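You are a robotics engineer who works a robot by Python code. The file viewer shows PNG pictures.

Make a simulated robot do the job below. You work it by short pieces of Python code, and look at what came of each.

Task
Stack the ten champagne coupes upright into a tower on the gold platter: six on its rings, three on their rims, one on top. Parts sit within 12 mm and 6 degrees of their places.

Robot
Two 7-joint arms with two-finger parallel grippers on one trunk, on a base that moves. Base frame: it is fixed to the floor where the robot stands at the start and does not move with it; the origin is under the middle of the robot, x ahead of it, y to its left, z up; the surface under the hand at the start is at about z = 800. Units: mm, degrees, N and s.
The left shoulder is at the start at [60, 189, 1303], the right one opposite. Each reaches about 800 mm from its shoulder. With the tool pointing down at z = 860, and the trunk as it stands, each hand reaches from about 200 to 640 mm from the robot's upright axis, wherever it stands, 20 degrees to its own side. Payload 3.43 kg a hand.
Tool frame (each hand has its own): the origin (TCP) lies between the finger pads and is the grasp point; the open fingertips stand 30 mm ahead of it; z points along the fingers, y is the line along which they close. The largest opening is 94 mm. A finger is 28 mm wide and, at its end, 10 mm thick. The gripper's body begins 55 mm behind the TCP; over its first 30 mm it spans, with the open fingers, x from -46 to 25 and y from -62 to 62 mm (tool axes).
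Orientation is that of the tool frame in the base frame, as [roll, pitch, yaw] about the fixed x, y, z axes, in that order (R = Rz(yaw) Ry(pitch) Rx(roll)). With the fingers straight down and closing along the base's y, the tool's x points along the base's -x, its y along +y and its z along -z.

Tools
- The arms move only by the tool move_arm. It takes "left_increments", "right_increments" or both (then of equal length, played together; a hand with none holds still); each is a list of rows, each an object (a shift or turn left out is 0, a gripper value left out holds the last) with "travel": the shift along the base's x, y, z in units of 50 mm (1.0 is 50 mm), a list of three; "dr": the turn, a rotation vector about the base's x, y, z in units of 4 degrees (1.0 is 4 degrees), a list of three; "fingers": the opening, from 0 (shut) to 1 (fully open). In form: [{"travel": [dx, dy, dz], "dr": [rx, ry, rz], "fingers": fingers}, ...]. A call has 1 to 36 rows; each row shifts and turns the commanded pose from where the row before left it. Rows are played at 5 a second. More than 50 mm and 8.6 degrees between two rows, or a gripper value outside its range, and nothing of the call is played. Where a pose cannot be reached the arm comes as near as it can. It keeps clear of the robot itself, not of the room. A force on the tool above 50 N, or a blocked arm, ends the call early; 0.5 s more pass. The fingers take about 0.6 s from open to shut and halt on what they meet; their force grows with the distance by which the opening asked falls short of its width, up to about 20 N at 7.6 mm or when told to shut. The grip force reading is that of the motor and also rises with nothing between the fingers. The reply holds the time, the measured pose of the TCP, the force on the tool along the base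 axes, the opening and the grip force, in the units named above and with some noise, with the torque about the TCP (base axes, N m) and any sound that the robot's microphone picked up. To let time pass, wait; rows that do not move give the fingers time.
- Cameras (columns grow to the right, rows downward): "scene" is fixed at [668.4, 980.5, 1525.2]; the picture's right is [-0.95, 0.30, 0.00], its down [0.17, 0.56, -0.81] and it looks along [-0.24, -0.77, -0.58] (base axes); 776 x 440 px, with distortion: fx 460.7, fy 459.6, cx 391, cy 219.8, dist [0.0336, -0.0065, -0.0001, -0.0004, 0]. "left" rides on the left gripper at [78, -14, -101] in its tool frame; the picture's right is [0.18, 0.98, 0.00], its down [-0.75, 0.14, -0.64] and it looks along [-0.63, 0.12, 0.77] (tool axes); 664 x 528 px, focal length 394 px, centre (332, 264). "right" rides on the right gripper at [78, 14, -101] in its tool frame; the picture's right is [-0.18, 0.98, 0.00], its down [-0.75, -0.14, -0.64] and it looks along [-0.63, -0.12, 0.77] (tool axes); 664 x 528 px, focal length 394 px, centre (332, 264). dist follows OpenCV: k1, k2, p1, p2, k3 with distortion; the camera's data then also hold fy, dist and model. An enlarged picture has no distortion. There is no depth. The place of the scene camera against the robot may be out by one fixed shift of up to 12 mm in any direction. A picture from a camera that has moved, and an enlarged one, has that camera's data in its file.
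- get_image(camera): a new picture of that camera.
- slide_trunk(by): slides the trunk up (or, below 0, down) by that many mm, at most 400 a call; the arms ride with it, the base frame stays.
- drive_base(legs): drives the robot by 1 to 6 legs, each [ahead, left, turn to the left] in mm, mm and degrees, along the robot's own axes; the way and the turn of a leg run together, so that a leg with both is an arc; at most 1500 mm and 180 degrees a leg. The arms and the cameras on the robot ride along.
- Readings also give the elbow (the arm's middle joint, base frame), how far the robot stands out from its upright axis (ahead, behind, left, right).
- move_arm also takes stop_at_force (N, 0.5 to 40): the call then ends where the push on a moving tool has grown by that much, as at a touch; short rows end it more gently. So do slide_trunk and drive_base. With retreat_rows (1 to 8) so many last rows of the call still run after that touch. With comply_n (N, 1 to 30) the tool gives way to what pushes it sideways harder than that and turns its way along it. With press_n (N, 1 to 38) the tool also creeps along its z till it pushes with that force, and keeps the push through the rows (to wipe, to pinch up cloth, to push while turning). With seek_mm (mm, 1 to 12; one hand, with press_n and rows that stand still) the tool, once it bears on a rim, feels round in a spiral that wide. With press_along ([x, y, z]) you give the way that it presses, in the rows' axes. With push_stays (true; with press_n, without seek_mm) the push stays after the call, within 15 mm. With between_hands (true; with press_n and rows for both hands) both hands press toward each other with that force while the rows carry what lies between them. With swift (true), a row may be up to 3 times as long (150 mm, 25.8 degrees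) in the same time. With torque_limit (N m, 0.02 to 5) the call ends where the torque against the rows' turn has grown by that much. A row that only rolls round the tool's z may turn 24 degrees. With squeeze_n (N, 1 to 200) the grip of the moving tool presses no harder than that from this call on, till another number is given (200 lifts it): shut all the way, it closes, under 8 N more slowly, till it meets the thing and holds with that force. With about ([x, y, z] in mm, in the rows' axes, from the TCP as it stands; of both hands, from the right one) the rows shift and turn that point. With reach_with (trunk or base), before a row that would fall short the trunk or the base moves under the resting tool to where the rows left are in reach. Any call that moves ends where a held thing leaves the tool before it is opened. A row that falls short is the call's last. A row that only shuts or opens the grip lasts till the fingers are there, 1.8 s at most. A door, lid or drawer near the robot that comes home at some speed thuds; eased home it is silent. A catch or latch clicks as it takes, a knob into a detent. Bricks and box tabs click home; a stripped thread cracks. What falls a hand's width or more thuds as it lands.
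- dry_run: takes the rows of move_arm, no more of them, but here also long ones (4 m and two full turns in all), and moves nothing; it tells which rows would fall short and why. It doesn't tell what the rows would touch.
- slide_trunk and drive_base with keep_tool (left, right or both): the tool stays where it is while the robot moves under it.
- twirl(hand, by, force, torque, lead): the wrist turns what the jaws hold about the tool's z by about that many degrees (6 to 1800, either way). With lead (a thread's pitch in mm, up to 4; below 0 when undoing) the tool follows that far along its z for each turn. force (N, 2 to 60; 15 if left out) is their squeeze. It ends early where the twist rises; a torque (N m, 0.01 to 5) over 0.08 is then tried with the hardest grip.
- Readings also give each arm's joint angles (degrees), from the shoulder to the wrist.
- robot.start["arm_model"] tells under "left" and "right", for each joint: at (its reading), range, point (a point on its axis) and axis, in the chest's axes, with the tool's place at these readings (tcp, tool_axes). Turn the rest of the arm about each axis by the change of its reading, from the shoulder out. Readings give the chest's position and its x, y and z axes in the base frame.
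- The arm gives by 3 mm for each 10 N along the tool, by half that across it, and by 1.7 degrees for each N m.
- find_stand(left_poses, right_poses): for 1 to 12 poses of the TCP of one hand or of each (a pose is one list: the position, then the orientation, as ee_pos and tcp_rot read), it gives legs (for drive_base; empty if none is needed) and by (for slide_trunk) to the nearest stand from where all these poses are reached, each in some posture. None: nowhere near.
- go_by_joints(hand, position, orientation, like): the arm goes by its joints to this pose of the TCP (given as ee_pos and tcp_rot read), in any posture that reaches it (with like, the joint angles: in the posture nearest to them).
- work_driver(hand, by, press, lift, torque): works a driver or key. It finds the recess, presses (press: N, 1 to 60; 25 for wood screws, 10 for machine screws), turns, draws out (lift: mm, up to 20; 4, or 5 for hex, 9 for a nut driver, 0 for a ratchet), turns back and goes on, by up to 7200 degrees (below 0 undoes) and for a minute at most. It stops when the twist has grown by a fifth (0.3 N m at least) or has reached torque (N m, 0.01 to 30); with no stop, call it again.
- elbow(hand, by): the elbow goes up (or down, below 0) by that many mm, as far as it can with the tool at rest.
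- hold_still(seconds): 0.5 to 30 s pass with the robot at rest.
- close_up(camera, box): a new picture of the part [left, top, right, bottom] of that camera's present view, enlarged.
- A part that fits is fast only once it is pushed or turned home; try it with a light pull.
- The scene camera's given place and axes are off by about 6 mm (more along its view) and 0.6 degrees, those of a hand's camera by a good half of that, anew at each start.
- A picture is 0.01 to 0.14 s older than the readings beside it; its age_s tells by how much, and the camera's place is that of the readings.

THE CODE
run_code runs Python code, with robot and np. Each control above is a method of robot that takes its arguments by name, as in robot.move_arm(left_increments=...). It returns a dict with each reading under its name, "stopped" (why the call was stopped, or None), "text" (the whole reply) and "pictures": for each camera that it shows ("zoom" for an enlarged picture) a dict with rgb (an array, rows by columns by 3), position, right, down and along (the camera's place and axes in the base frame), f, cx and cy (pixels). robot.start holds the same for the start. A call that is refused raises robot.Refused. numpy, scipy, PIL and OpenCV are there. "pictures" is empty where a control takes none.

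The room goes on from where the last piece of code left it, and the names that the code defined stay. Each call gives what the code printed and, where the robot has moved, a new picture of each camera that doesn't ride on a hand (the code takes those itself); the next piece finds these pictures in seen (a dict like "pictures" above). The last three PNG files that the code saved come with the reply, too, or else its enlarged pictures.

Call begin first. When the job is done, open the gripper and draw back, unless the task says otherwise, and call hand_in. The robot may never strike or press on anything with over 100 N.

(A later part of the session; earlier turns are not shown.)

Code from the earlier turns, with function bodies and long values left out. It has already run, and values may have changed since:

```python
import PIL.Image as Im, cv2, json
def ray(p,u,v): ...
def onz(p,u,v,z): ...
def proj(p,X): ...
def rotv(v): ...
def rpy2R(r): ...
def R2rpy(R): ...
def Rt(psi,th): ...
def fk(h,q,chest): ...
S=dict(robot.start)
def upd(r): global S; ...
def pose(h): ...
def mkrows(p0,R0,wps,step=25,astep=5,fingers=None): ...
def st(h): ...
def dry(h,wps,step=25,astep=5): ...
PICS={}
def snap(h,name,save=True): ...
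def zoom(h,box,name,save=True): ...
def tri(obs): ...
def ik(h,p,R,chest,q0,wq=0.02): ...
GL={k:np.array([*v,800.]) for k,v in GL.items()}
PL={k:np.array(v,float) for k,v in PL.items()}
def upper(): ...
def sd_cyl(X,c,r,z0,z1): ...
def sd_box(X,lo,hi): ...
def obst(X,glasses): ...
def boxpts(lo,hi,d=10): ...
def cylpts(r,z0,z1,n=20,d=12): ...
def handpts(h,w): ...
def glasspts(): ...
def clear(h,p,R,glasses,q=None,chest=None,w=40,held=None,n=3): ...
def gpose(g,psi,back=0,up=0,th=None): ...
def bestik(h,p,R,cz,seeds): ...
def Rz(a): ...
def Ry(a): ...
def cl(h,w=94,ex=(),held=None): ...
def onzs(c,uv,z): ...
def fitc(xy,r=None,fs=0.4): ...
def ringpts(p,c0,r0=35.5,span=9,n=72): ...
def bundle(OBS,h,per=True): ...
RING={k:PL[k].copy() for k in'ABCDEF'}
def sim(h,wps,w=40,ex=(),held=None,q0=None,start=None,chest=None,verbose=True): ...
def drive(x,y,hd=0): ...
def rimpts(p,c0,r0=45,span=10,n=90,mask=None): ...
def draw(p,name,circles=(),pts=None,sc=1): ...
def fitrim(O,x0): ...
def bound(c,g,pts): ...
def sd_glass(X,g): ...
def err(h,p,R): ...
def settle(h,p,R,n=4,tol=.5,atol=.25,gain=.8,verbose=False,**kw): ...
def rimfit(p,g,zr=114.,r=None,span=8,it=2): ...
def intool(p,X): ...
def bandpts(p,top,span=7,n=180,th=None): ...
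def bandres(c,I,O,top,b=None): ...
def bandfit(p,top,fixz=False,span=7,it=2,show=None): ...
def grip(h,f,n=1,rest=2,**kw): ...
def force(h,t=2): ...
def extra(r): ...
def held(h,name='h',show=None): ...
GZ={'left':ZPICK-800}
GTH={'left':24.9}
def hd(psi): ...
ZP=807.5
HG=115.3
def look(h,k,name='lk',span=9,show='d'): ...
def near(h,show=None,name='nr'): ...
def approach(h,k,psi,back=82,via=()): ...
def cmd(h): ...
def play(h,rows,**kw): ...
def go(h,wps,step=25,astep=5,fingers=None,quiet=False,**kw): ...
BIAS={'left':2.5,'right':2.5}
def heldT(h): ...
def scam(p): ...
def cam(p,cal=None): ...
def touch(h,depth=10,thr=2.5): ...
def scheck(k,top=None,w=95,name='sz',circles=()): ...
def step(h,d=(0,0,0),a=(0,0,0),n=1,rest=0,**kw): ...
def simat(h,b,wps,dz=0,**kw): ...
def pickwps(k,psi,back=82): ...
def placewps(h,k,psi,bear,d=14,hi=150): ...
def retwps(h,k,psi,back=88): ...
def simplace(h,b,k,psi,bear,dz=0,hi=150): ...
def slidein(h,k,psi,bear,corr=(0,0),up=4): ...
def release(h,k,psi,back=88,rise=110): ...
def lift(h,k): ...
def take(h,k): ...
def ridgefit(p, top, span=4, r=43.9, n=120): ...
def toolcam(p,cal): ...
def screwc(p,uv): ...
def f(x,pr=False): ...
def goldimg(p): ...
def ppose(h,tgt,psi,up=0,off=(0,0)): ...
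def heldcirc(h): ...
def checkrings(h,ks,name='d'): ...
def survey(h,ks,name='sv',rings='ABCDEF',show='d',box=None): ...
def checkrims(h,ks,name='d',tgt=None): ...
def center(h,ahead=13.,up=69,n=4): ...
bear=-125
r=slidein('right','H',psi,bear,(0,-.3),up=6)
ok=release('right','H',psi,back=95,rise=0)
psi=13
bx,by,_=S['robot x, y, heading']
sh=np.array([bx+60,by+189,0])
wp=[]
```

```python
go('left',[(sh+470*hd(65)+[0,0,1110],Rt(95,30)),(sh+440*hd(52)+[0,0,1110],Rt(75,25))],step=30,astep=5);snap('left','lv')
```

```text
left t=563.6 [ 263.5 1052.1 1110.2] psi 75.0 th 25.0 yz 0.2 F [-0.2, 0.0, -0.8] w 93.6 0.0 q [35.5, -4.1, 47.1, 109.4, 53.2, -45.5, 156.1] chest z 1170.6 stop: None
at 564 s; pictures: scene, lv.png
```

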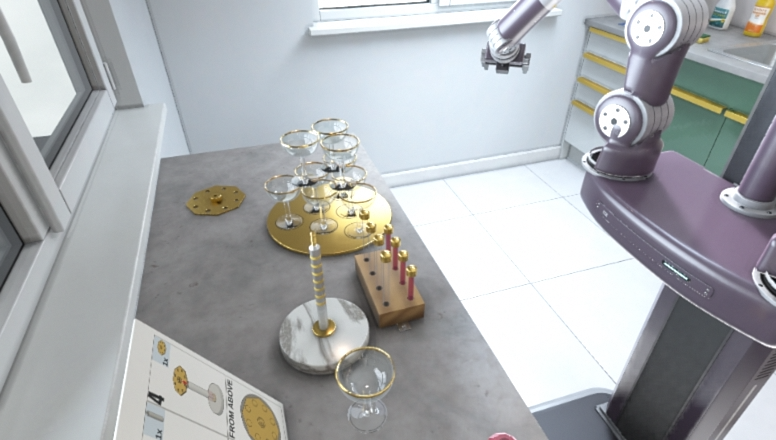

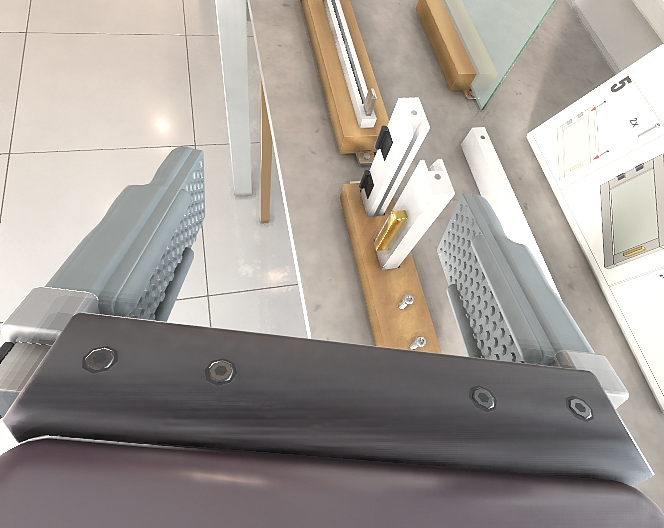

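```python
c=cam(PICS['lv'])
for nm,b,t in[('bar1',(392,268),(434,174)),('bar2',(375,214),(412,110))]:
    F=onz(c,*b,825);d=ray(c,*t);o=c['position'];s=np.dot(F[:2]-o[:2],d[:2])/np.dot(d[:2],d[:2]);print(nm,F,o+s*d)
print('screws',onz(c,407,302,830),onz(c,418,343,830),'pole',onz(c,243,195,0),'leg',onz(c,265,222,0),'card',onz(c,528,135,800),onz(c,660,410,800))
go('left',[([250,930,1120],Rt(55,28))],step=25,astep=4);snap('left','lv2')
```

```text
bar1 [ 402.82 1155.31  825.  ] [ 389.93 1167.06  984.49]
bar2 [ 399.29 1227.76  825.  ] [ 389.97 1233.84  984.37]
screws [ 407.58 1111.7   830.  ] [ 407.54 1066.12  830.  ] pole [ 265.44 1826.49    0.  ] leg [ 330.65 1708.29    0.  ] card [ 691.96 1363.79  800.  ] [692.57 952.36 800.  ]
left t=565.4 [ 250.2  930.3 1122.1] psi 55.2 th 27.8 yz 0.0 F [0.1, -0.7, 0.0] w 93.6 0.0 q [24.8, -18.9, 44.0, 134.9, 38.0, -45.5, 166.4] chest z 1180.1 stop: None
at 565 s; pictures: scene, lv2.png
```

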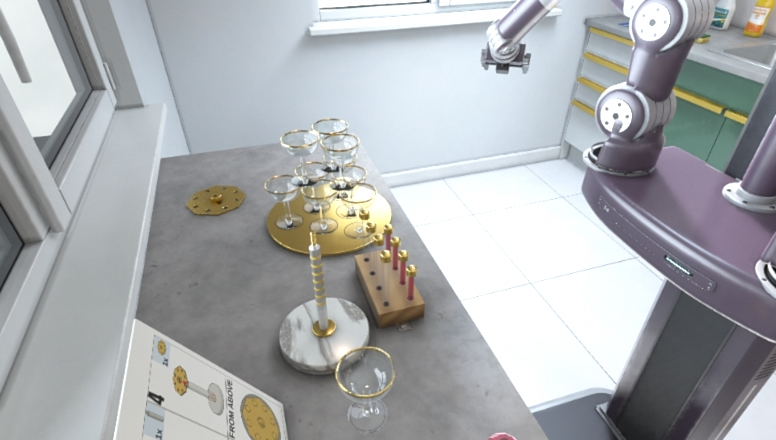

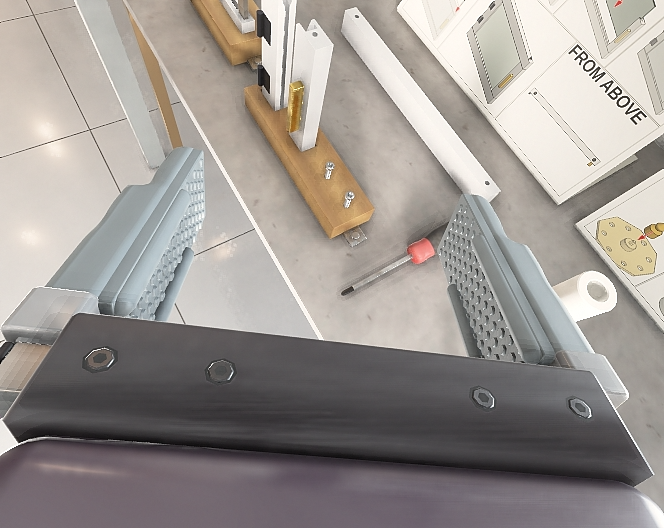

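```python
wp=[([400,850,1115],Rt(45,30)),([467,622,1100],Rt(25,33))]
sim('left',wp,w=94);dry('left',wp)
go('left',wp,step=22,astep=4)
r=upd(robot.elbow(hand='left',by=-45));extra(r);st('left')
psi=14;wp=pickwps('L2',psi);sim('left',wp,w=47);dry('left',wp)
snap('left','lv3')
```

```text
sim [ 400.  850. 1115.] err 0.0 j7 165 [  3.   2.  36. 115.  59. -42. 153.] [('hand:pink', 234), ('hand:card', 284), ('hand:table', 288), ('wrist:pink', 299), ('hand:L2', 299)]
  sim [ 467.  622. 1100.] err 0.0 j7 153 [-26.  17.  28. 103.  77. -42. 141.] [('hand:L2', 161), ('hand:pink', 202), ('hand:pinsC', 205), ('hand:post', 217), ('hand:pinsP', 225)]
17 every row is in reach
left t=569.9 [ 466.6  619.9 1099.5] psi 25.2 th 33.0 yz -0.2 F [0.2, 0.7, -0.4] w 93.6 0.1 q [-27.1, 16.5, 30.3, 101.1, 77.0, -42.4, 141.8] chest z 1186.6 stop: None
left t=571.3 [ 466.6  619.7 1099.9] psi 25.2 th 33.0 yz -0.2 F [0.9, 0.0, -0.1] w 93.6 0.0 q [-27.1, -0.4, 51.2, 84.9, 90.6, -41.0, 123.6] chest z 1148.6 stop: None
  sim [465. 519. 986.] err 0.0 j7 140 [-37.  16.  61.  70.  77. -42. 140.] [('hand:L2', 68), ('hand:pinsP', 83), ('hand:pinsC', 93), ('hand:pink', 136), ('hand:block', 140)]
  sim [477. 522. 904.] err 0.0 j7 155 [-37.  33.  67.  55.  64. -51. 155.] [('hand:L2', 25), ('hand:block', 73), ('hand:pinsP', 76), ('hand:table', 79), ('hand:pink', 81)]
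  sim [482. 523. 844.] err 0.0 j7 158 [-36.  47.  65.  46.  62. -52. 158.] [('hand:table', 19), ('hand:L2', 24), ('hand:block', 58), ('hand:marble', 66), ('hand:pink', 75)]
  sim [562. 543. 844.] err 0.0 j7 157 [-28.  59.  53.  37.  60. -44. 150.] [('hand:L2', 7), ('hand:table', 19), ('hand:marble', 49), ('hand:block', 61), ('wrist:table', 73)]
18 every row is in reach
at 571 s; pictures: scene, lv3.png
```

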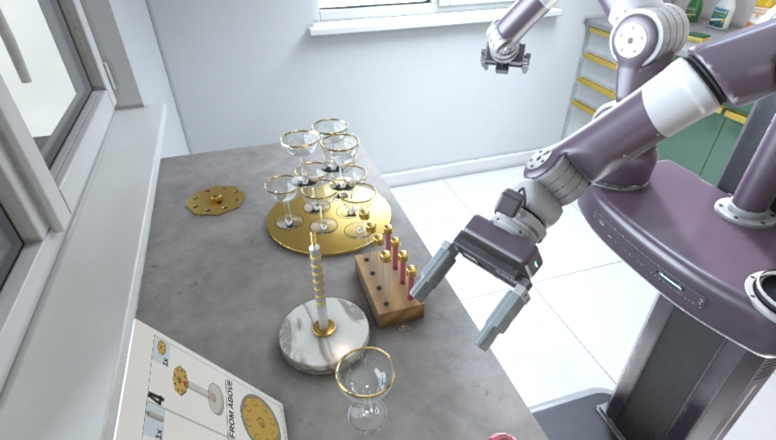

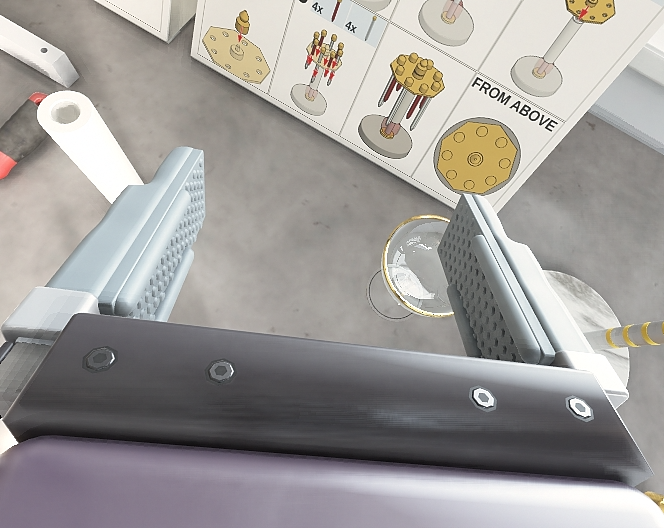

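```python
print('tube',tri([(cam(PICS['lv3']),65,111),(cam(PICS['lv2']),597,291)]))
go('left',wp[:1],step=18,astep=3);cl('left');X=look('left','L2')
```

```text
tube (array([507., 847., 944.]), [1.6, 1.6])
left t=573.6 [463.9 519.7 986. ] psi 14.4 th 33.0 yz -0.2 F [0.3, -0.5, -0.5] w 93.6 0.0 q [-37.6, 17.0, 60.6, 70.0, 77.0, -42.3, 141.4] chest z 1154.6 stop: None
  arm [('pinsP', 176), ('pinsC', 188), ('block', 237)] [('hand:L2', 75), ('hand:pinsP', 84), ('hand:pinsC', 91)]
  look L2 free (array([574.95, 546.15, 912.87]), 229, 412) fixz (array([575.  , 546.15, 912.8 ]), 232, 389) was [573.04 546.14 797.5 ]
at 574 s; pictures: scene, d.png
```

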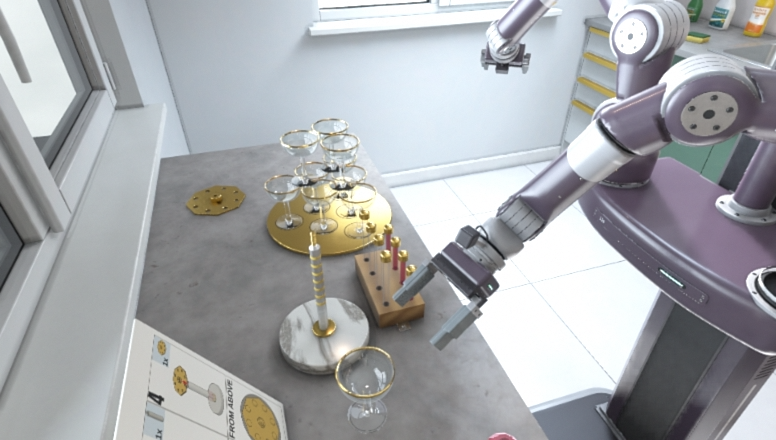

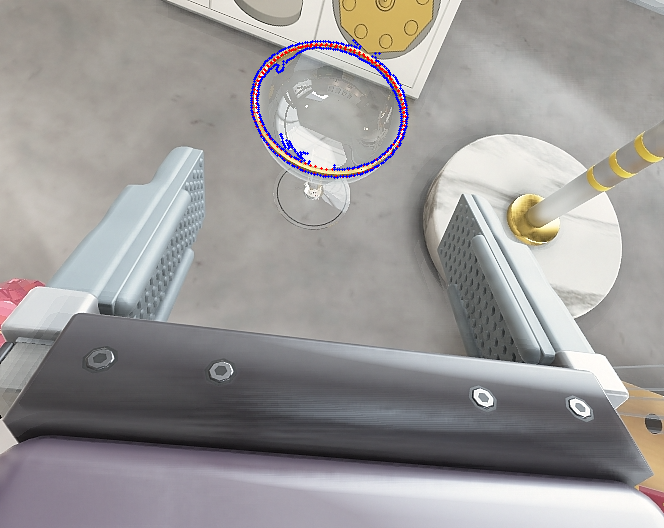

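```python
GL['L2'][:2]=[574.8,546.1]
approach('left','L2',psi)
zoom('scene',[320,290,520,440],'sz');
```

```text
left t=576.7 [496.9 527.9 842.9] psi 13.7 th 24.8 yz -0.0 F [0.4, 0.2, 0.4] w 46.7 0.0 q [-35.3, 51.0, 62.7, 42.9, 60.4, -51.5, 157.9] chest z 1159.1 stop: None
  arm [('table', 83), ('block', 107), ('pinsP', 107)] [('hand:table', 18), ('hand:L2', 33), ('hand:marble', 62)]
left t=580.0 [564.2 542.7 841.6] psi 13.8 th 24.8 yz -0.0 F [-0.5, -0.3, -0.2] w 46.7 0.1 q [-28.7, 61.8, 51.4, 35.0, 59.8, -44.6, 150.0] chest z 1159.1 stop: None
  arm [('table', 81), ('pinsP', 89), ('block', 93)] [('hand:L2', 8), ('hand:table', 16), ('hand:marble', 46)]
  near: rim ahead 11.2 left 2.9 up 69.6 (156, 222) abs [574.37 548.16 911.19]
at 580 s; pictures: scene, d.png, sz.png
```

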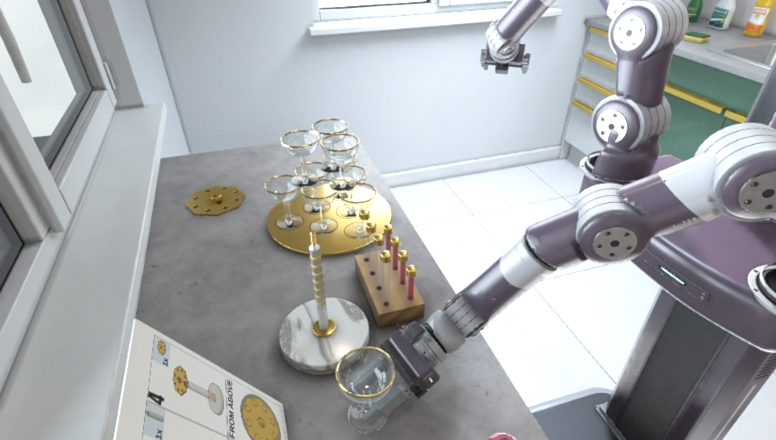

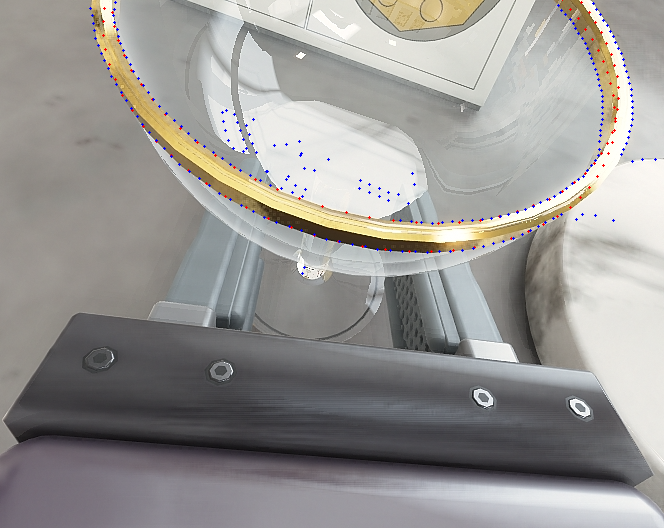

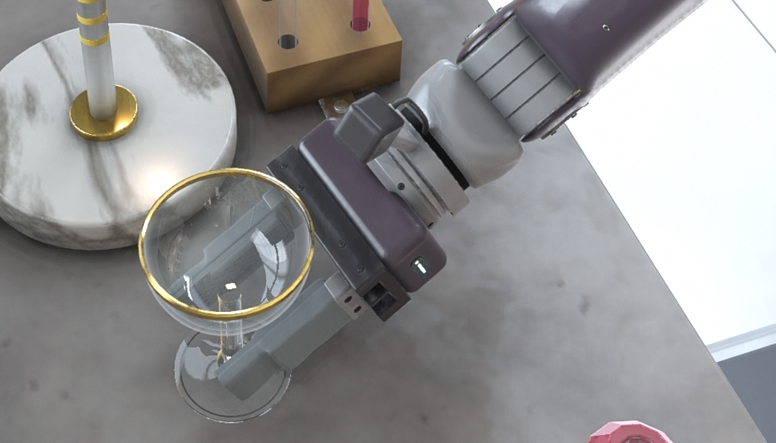

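```python
center('left');take('left','L2')
p,R=cmd('left')
wp=[(p+[-5,0,60],R),([500,525,1050],Rt(8,25))]
sim('left',wp,w=12,held=heldT('left'));dry('left',wp)
go('left',wp,step=18,astep=3)
r=upd(robot.slide_trunk(by=115));extra(r);st('left');held('left',show='d0');print(S['stands out'])
```

```text
near: rim ahead 11.2 left 2.9 up 69.6 (166, 201) abs [574.37 548.16 911.17]
  near: rim ahead 13.2 left 0.8 up 65.9 (167, 245) abs [573.93 546.9  911.07]
  near: rim ahead 13.4 left -0.5 up 70.8 (165, 189) abs [574.25 546.9  912.06]
left t=584.0 [561.5 544.1 840.9] psi 13.9 th 25.2 yz 0.0 F [0.2, 0.9, -0.5] w 23.2 0.0 q [-28.4, 61.1, 52.1, 35.4, 59.4, -44.3, 150.4] chest z 1159.1 stop: None
left t=585.6 [561.3 544.4 841.6] psi 13.8 th 24.9 yz -0.0 F [-0.5, -0.8, -0.2] w 12.4 6.5 q [-28.4, 60.9, 52.3, 35.4, 59.2, -44.6, 150.6] chest z 1159.1 stop: None
left t=586.3 [561.2 544.2 841.6] psi 13.9 th 24.9 yz -0.1 F [-0.6, 0.8, 0.9] w 12.3 11.0 q [-28.5, 61.0, 52.2, 35.4, 59.4, -44.7, 150.5] chest z 1159.1 stop: None
  near: rim ahead 13.2 left -0.7 up 70.5 (155, 213) abs [574.17 546.72 912.11]
  GZ 43.98717725029928 44.10000000000002
weight [ 0.04  0.22 -1.48]
  rim in tool [ 67.57   0.84 -17.15] (148, 216) rim abs [573.25 548.14 930.79]
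  sim [556. 545. 922.] err 0.0 j7 150 [-28.  43.  57.  47.  61. -44. 148.] [('held:table', 30), ('hand:table', 49), ('hand:marble', 60), ('held:marble', 62), ('hand:pink', 74)]
  sim [ 500.  525. 1050.] err 0.0 j7 148 [-33.  11.  62.  69.  64. -41. 142.] [('held:marble', 85), ('held:table', 91), ('hand:pink', 92), ('hand:pinsC', 94), ('hand:pinsP', 94)]
9 every row is in reach
left t=592.2 [ 499.8  525.  1049.6] psi 8.7 th 25.2 yz -0.3 F [0.5, 0.4, -1.1] w 12.6 11.3 q [-33.4, 12.0, 62.8, 67.7, 64.9, -41.2, 142.3] chest z 1167.8 stop: None
left t=594.1 [ 500.6  526.4 1164.6] psi 8.7 th 25.2 yz -0.2 F [0.1, -0.7, -0.8] w 12.6 10.9 q [-33.2, 12.1, 62.3, 68.2, 64.6, -41.2, 142.6] chest z 1281.2 stop: None
  rim in tool [ 67.     2.9  -17.46] (119, 286) rim abs [ 513.66  525.17 1232.65]
[603.0, 252.0, 277.0, 727.0]
at 594 s; pictures: scene, d.png, d0.png
```

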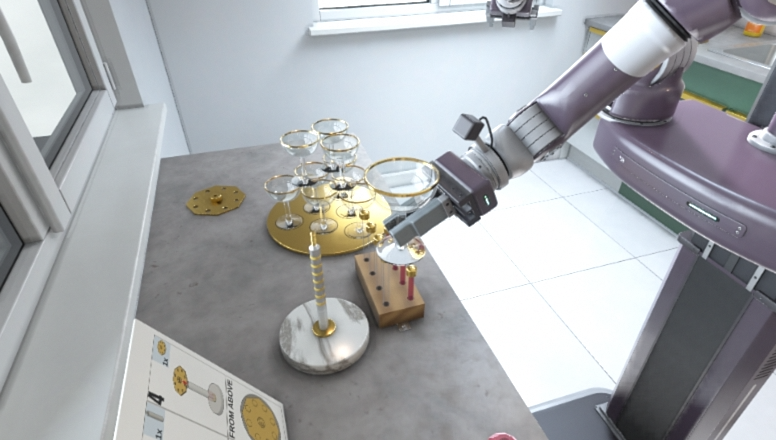

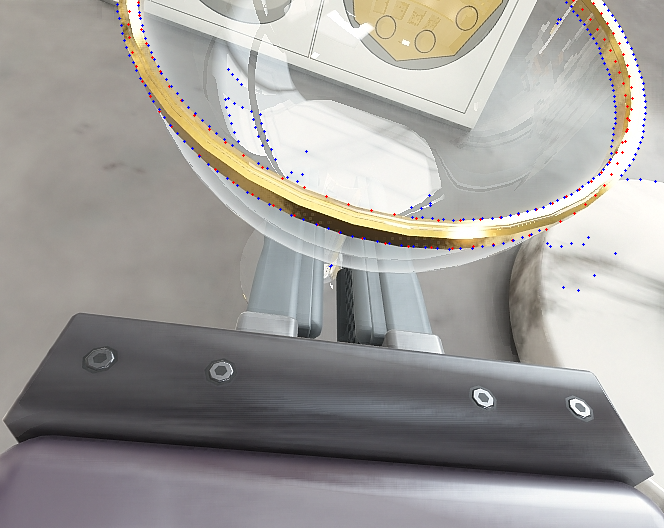

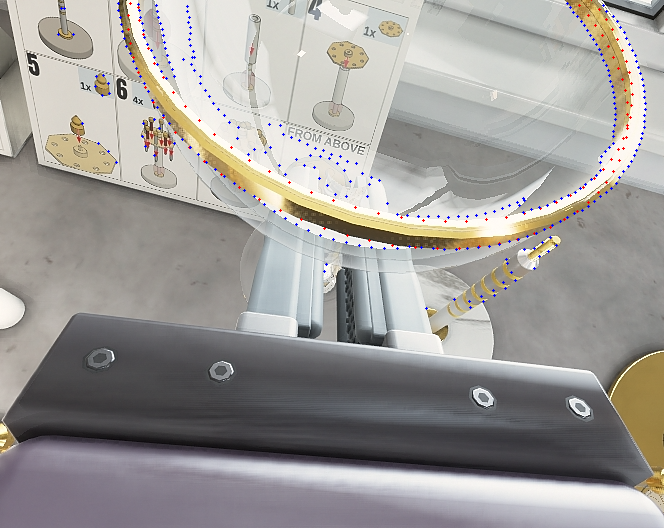

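```python
GZ['left']=45.8;BIAS['left']=.8
drive(-85,65);st('left');psi=5
wp=[ppose('left',PL['J'],psi,up=60),ppose('left',PL['J'],psi,up=14)];w3=[ppose('left',PL['J'],psi,up=1)]
q=sim('left',wp+w3,w=12,held=heldT('left'));sim('left',retwps('left','J',psi,back=100),start=w3[-1],q0=q,w=47);dry('left',wp+w3+retwps('left','J',psi,back=100)[:1])
go('left',wp[:1],step=12,astep=3);go('left',wp[1:],step=6);cl('left',w=12,held=heldT('left'))
checkrims('left','GHI');scheck('J',circles=heldcirc('left'));
```

```text
base [-86.5, 70.5, 0.8] None
left t=597.5 [ 484.5   78.4 1164.2] psi 8.9 th 25.1 yz -0.3 F [0.1, 0.0, -0.8] w 12.6 10.5 q [-33.3, 12.1, 62.3, 68.3, 64.7, -41.3, 142.5] chest z 1281.0 stop: None
  sim [ 509.  -36. 1144.] err 0.0 j7 141 [-42.  35.  48.  53.  77. -43. 131.] [('held:I', 60), ('held:G', 60), ('held:H', 60), ('hand:I', 81), ('hand:G', 81)]
  sim [ 509.  -36. 1098.] err 0.0 j7 136 [-42.  41.  49.  49.  74. -43. 136.] [('held:G', 14), ('held:I', 14), ('held:H', 14), ('hand:G', 35), ('hand:I', 35)]
  sim [ 509.  -36. 1085.] err 0.0 j7 137 [-42.  43.  49.  47.  73. -44. 137.] [('held:G', 1), ('held:I', 1), ('held:H', 1), ('hand:G', 22), ('hand:I', 22)]
  sim [ 410.  -45. 1084.] err 0.0 j7 147 [-52.  30.  61.  59.  75. -52. 147.] [('hand:I', 21), ('hand:H', 21), ('hand:G', 28), ('hand:B', 136), ('hand:C', 136)]
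  sim [ 410.  -45. 1194.] err 0.0 j7 145 [-51.  15.  51.  71.  89. -46. 128.] [('hand:H', 38), ('hand:I', 40), ('hand:G', 107), ('hand:E', 149), ('hand:D', 150)]
13 every row is in reach
left t=600.0 [ 507.9  -34.8 1144.3] psi 4.8 th 25.1 yz 0.1 F [0.0, 0.4, -0.8] w 12.6 11.1 q [-42.3, 34.4, 47.7, 53.1, 77.7, -42.1, 130.7] chest z 1282.3 stop: None
left t=602.1 [ 510.6  -35.4 1097.1] psi 4.9 th 25.1 yz 0.1 F [0.2, 0.1, -1.7] w 12.6 11.1 q [-42.3, 41.2, 49.2, 48.3, 74.0, -42.9, 135.7] chest z 1282.3 stop: None
  arm [('H', 149), ('I', 152), ('G', 208)] [('held:G', 13), ('held:I', 13), ('held:H', 13)]
   rim G [ 1.7 -0.5] 16
   rim H [ 1.08 -0.58] 25
   rim I [ 0.84 -0.77] 25
at 602 s; pictures: scene, d.png, sz.png
```

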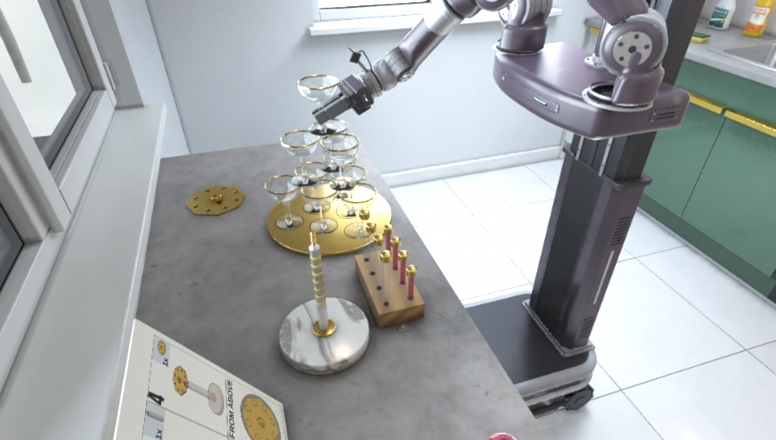

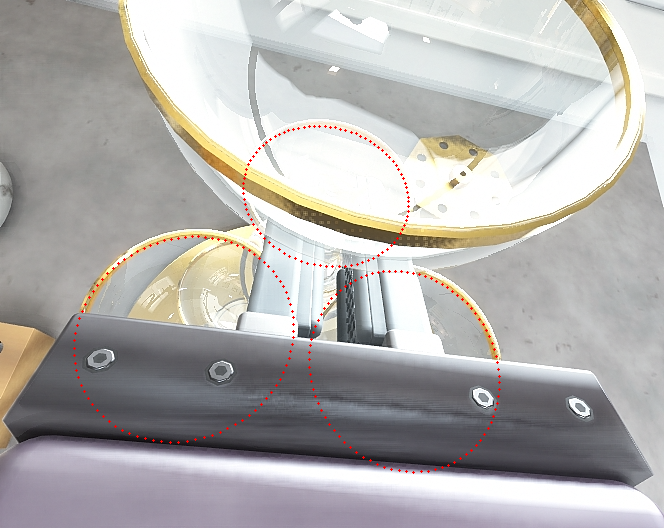

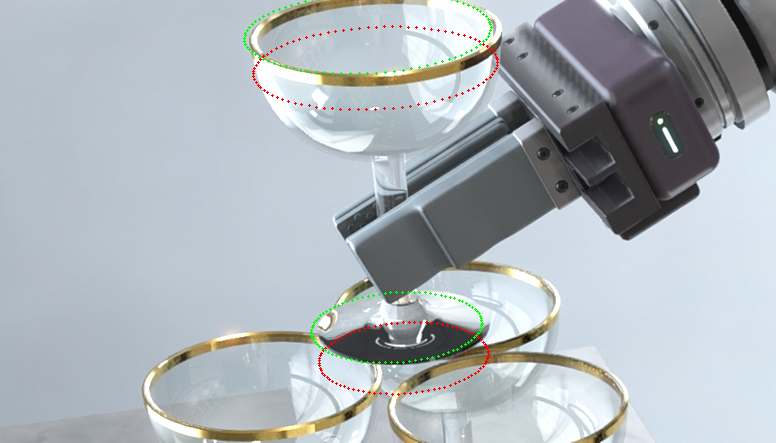

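```python
GTH['left']+=.6;BIAS['left']=2.5
go('left',[ppose('left',PL['J'],psi,up=6)],step=2,stop_at_force=2.5)
touch('left',depth=11,thr=1.8);print(err('left',*ppose('left',PL['J'],psi)))
checkrims('left','GHI');scheck('J',w=120,circles=[(GL[k]+[0,0,HG-1.5],44,(0,0,255)) for k in'GHI']);
```

```text
left t=603.4 [ 510.7  -34.7 1088.4] psi 4.9 th 25.1 yz 0.1 F [0.3, -0.5, -1.5] w 12.6 11.3 q [-42.1, 42.4, 49.4, 47.4, 73.4, -43.0, 136.5] chest z 1282.3 stop: None
   >> stopped in row 16 (left hand): the force on the tool changed by as much as was asked; the commanded pose now lies on the row's line, as far along as the tool got
  touch [-0.07  0.02 -1.41] -> [ 0.12 -0.08  0.11] [ 511.4  -35.6 1085.2]
(array([-1.19, -0.12, -1.3 ]), array([-0.09, -0.01,  0.12]))
   rim G [ 3.54 -1.15] 21
   rim H [1.37 0.28] 26
   rim I [0.62 0.57] 26
at 610 s; pictures: scene, d.png, sz.png
```

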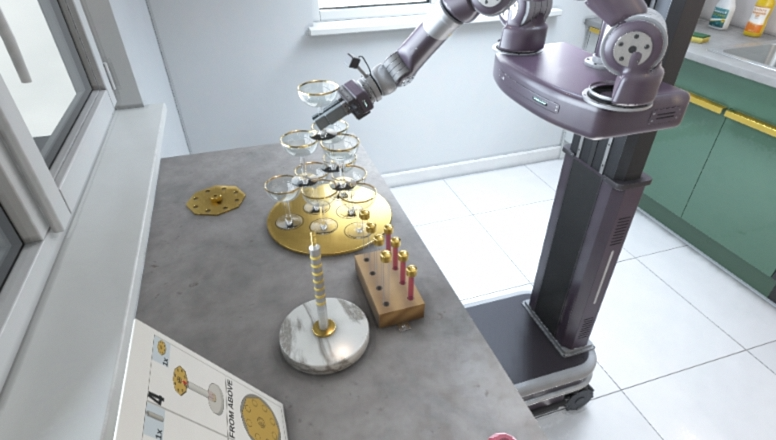

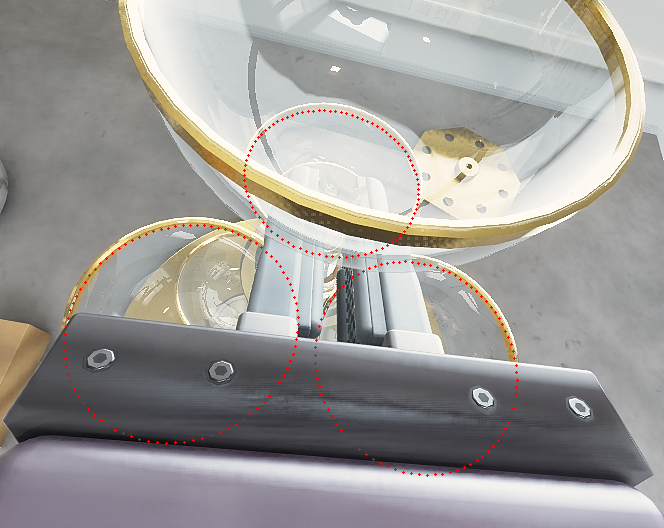

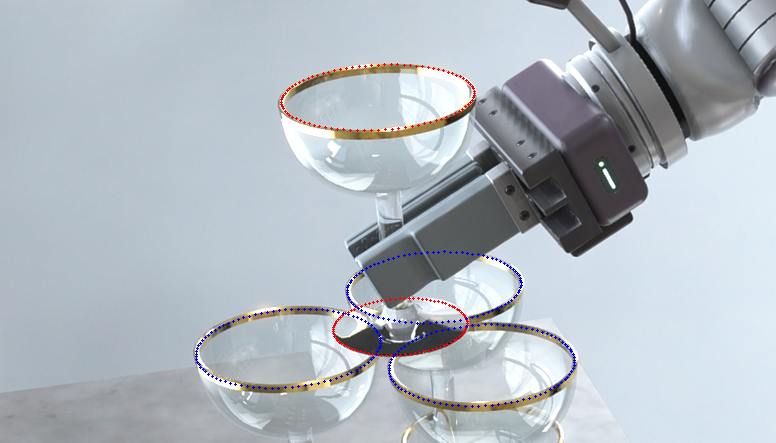

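```python
ok=release('left','J',psi,back=110,rise=0);print(ok)
snap('left','rr')
c=scam(robot.start['pictures']['scene']);uv=proj(c,[520,-35,975])[0]
p=zoom('scene',[uv[0]-150,uv[1]-92,uv[0]+150,uv[1]+92],'fin0')
```

```text
left t=611.0 [ 511.8  -35.5 1085.1] psi 4.7 th 25.8 yz -0.1 F [0.8, -1.5, -0.2] w 20.3 0.1 q [-42.1, 43.4, 48.7, 47.0, 73.9, -42.7, 135.7] chest z 1282.3 stop: None
left t=612.0 [ 512.   -34.5 1085.1] psi 5.0 th 25.3 yz -0.0 F [0.3, -0.3, -0.3] w 47.1 0.0 q [-42.1, 43.5, 49.0, 46.8, 73.3, -43.0, 136.3] chest z 1282.3 stop: None
12 every row is in reach
left t=616.9 [ 400.   -44.2 1086.1] psi 5.0 th 25.2 yz -0.0 F [0.4, 0.2, -1.2] w 47.1 0.0 q [-53.7, 27.7, 61.9, 59.9, 75.5, -52.3, 147.1] chest z 1282.3 stop: None
True
at 617 s; pictures: scene, rr.png, fin0.png
```

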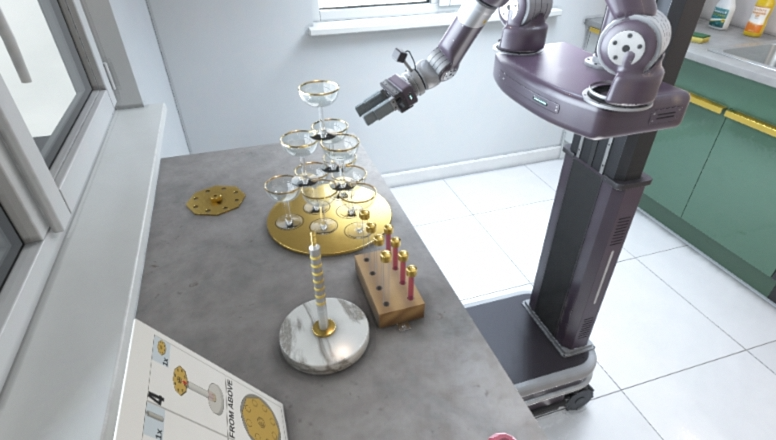

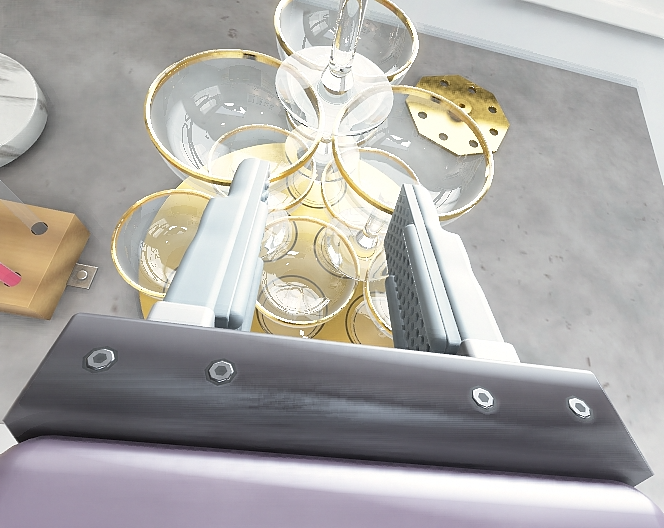

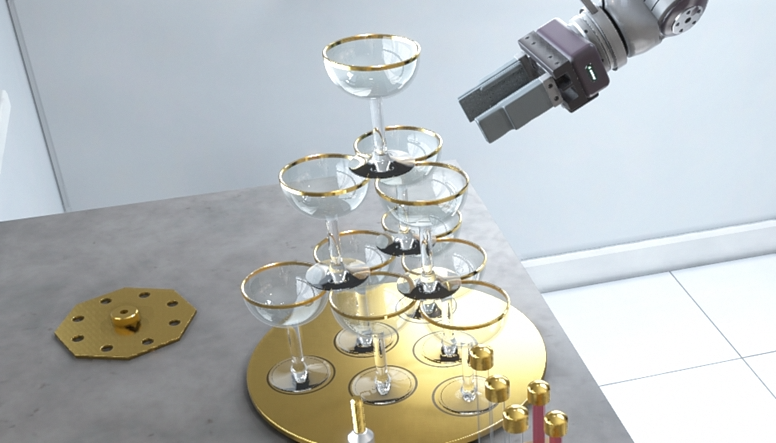

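```python
p,R=cmd('left')
wp=[(p+[-30,0,100],Rt(5,28)),([400,-35,1270],Rt(5,36))]
sim('left',wp,w=94);dry('left',wp)
go('left',wp[:1],step=15,astep=3);go('left',wp[1:],step=15,astep=3,fingers=1)
NOM={k:np.r_[RING[k][:2],ZP] for k in'ABCDEF'}
for k,t in dict(G='ABC',H='BDE',I='CEF',J='GHI').items(): NOM[k]=np.mean([NOM[c] for c in t],0)+[0,0,HG]
ph=snap('left','fh',False);cs=[]
for k in'JHI':
    o=ridgefit(ph,NOM[k]+[0,0,HG],span=9);print('hand',k,(o[0]-NOM[k])[:2].round(1),round(o[1]));cs.append((o[0]-[0,0,1.5],43.9,(255,0,0)))
draw(ph,'fh',cs)
go('left',[([350,-20,1250],Rt(5,33))],step=15)
drive(-250,65)
def scenemeasure(name):
    out={}
    for k in'ABCDEFGHIJ':
        uv=proj(scam(robot.start['pictures']['scene']),NOM[k]+[0,0,HG])[0]
        p=zoom('scene',[uv[0]-65,uv[1]-37,uv[0]+65,uv[1]+37],'tmp',False)
        o=ridgefit(p,NOM[k]+[0,0,HG],span=8);out[k]=(o[0]-NOM[k])[:2].round(1).tolist()
    print(name,out)
scenemeasure('before')
upd(robot.hold_still(seconds=20));scenemeasure('after 20 s')
p=zoom('scene',[uv[0]-150,uv[1]-92,uv[0]+150,uv[1]+92],'fin0',False)
draw(p,'fin1',[(NOM[k]+[0,0,HG-1.5],44,(255,0,0)) for k in NOM])
a=robot.start['pictures']['scene']['rgb'];b=robot.get_image(camera='scene')['pictures']['scene']['rgb']
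Im.fromarray(np.vstack([a,b])).save('cmp.png');st('left');st('right')
```

```text
sim [ 371.  -45. 1185.] err 0.0 j7 146 [-56.  10.  57.  74.  88. -51. 134.] [('hand:H', 47), ('hand:I', 50), ('hand:J', 65), ('hand:G', 124), ('hand:D', 152)]
  sim [ 400.  -35. 1270.] err 0.0 j7 130 [-50.   8.  41.  77. 108. -44. 106.] [('hand:J', 87), ('hand:H', 144), ('hand:I', 145), ('hand:G', 194), ('hand:D', 251)]
9 every row is in reach
left t=619.1 [ 370.4  -44.4 1185.6] psi 5.0 th 28.1 yz 0.0 F [-0.2, -0.5, 0.2] w 47.1 0.0 q [-56.6, 9.8, 56.9, 73.7, 87.6, -50.5, 134.0] chest z 1282.3 stop: None
left t=620.7 [ 398.   -33.5 1268.5] psi 4.8 th 36.1 yz 0.3 F [0.6, 0.7, -0.3] w 93.2 0.1 q [-50.7, 7.1, 41.3, 77.0, 107.6, -43.8, 106.5] chest z 1282.3 stop: None
hand J [-1.7  2.6] 44
hand H [0.5 1.7] 37
hand I [-2.4  4.1] 38
left t=622.0 [ 349.1  -20.1 1249.9] psi 5.0 th 33.0 yz -0.1 F [-0.1, 0.2, 0.1] w 93.2 0.2 q [-55.9, -1.9, 50.0, 84.7, 99.2, -47.3, 120.1] chest z 1282.3 stop: None
base [-253.2, 70.8, 0.6] None
before {'A': [0.5, -1.5], 'B': [0.0, -2.0], 'C': [-0.8, 1.3], 'D': [-2.9, -2.4], 'E': [-5.5, -0.8], 'F': [-2.5, 1.0], 'G': [-0.4, -1.8], 'H': [-2.0, -1.4], 'I': [-5.3, 0.6], 'J': [-2.9, -2.9]}
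after 20 s {'A': [0.4, -1.4], 'B': [0.1, -2.1], 'C': [-0.9, 1.5], 'D': [-3.1, -2.8], 'E': [-5.5, -0.8], 'F': [-2.5, 1.0], 'G': [-0.3, -1.8], 'H': [-2.0, -1.6], 'I': [-5.3, 0.6], 'J': [-2.9, -3.1]}
left t=643.9 [ 184.3  -25.  1249.5] psi 5.0 th 33.2 yz -0.1 F [0.3, 1.0, 0.3] w 93.2 0.0 q [-55.9, -1.8, 49.8, 84.6, 99.4, -47.3, 120.0] chest z 1281.0 stop: None
right t=643.9 [-187.7 -599.7 1244.7] psi -125.2 th 33.1 yz -0.2 F [0.0, 0.0, 0.2] w 94.1 0.1 q [74.6, 8.1, 30.4, 101.4, 85.4, -41.0, 130.3] chest z 1281.0 stop: None
at 644 s; pictures: scene, fh.png, fin1.png, cmp.png
```

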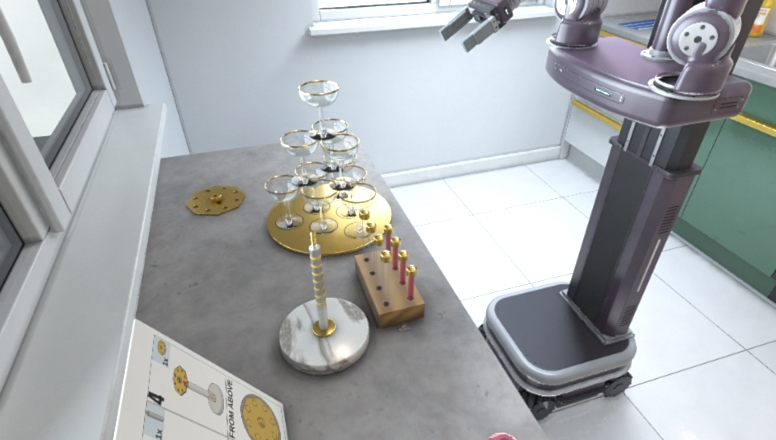

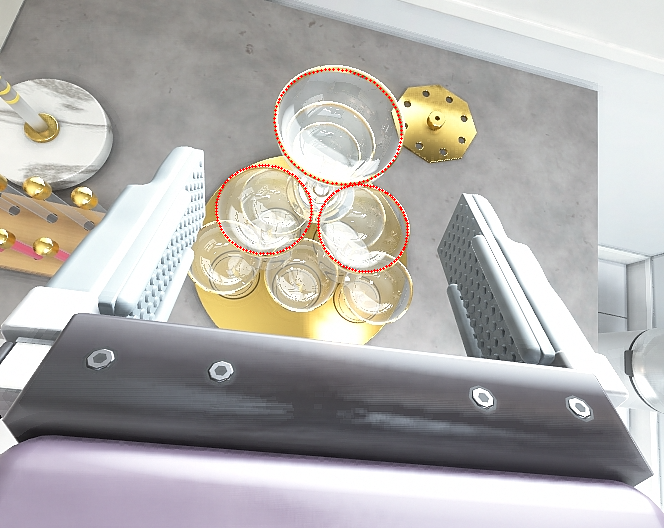

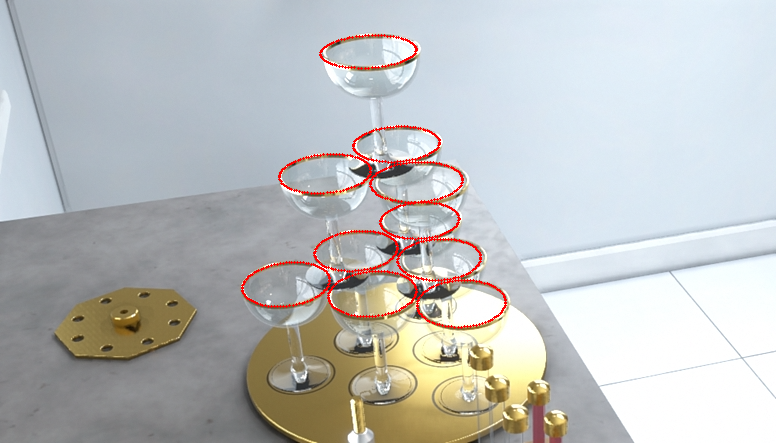

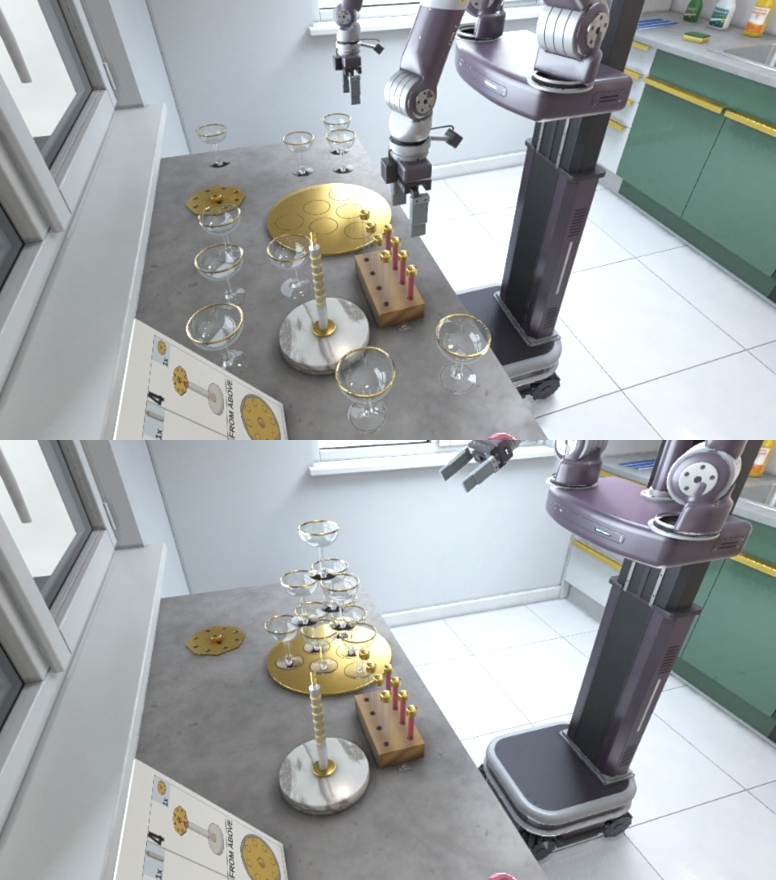

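Request:
hand_in()

```text
Handed in.
```

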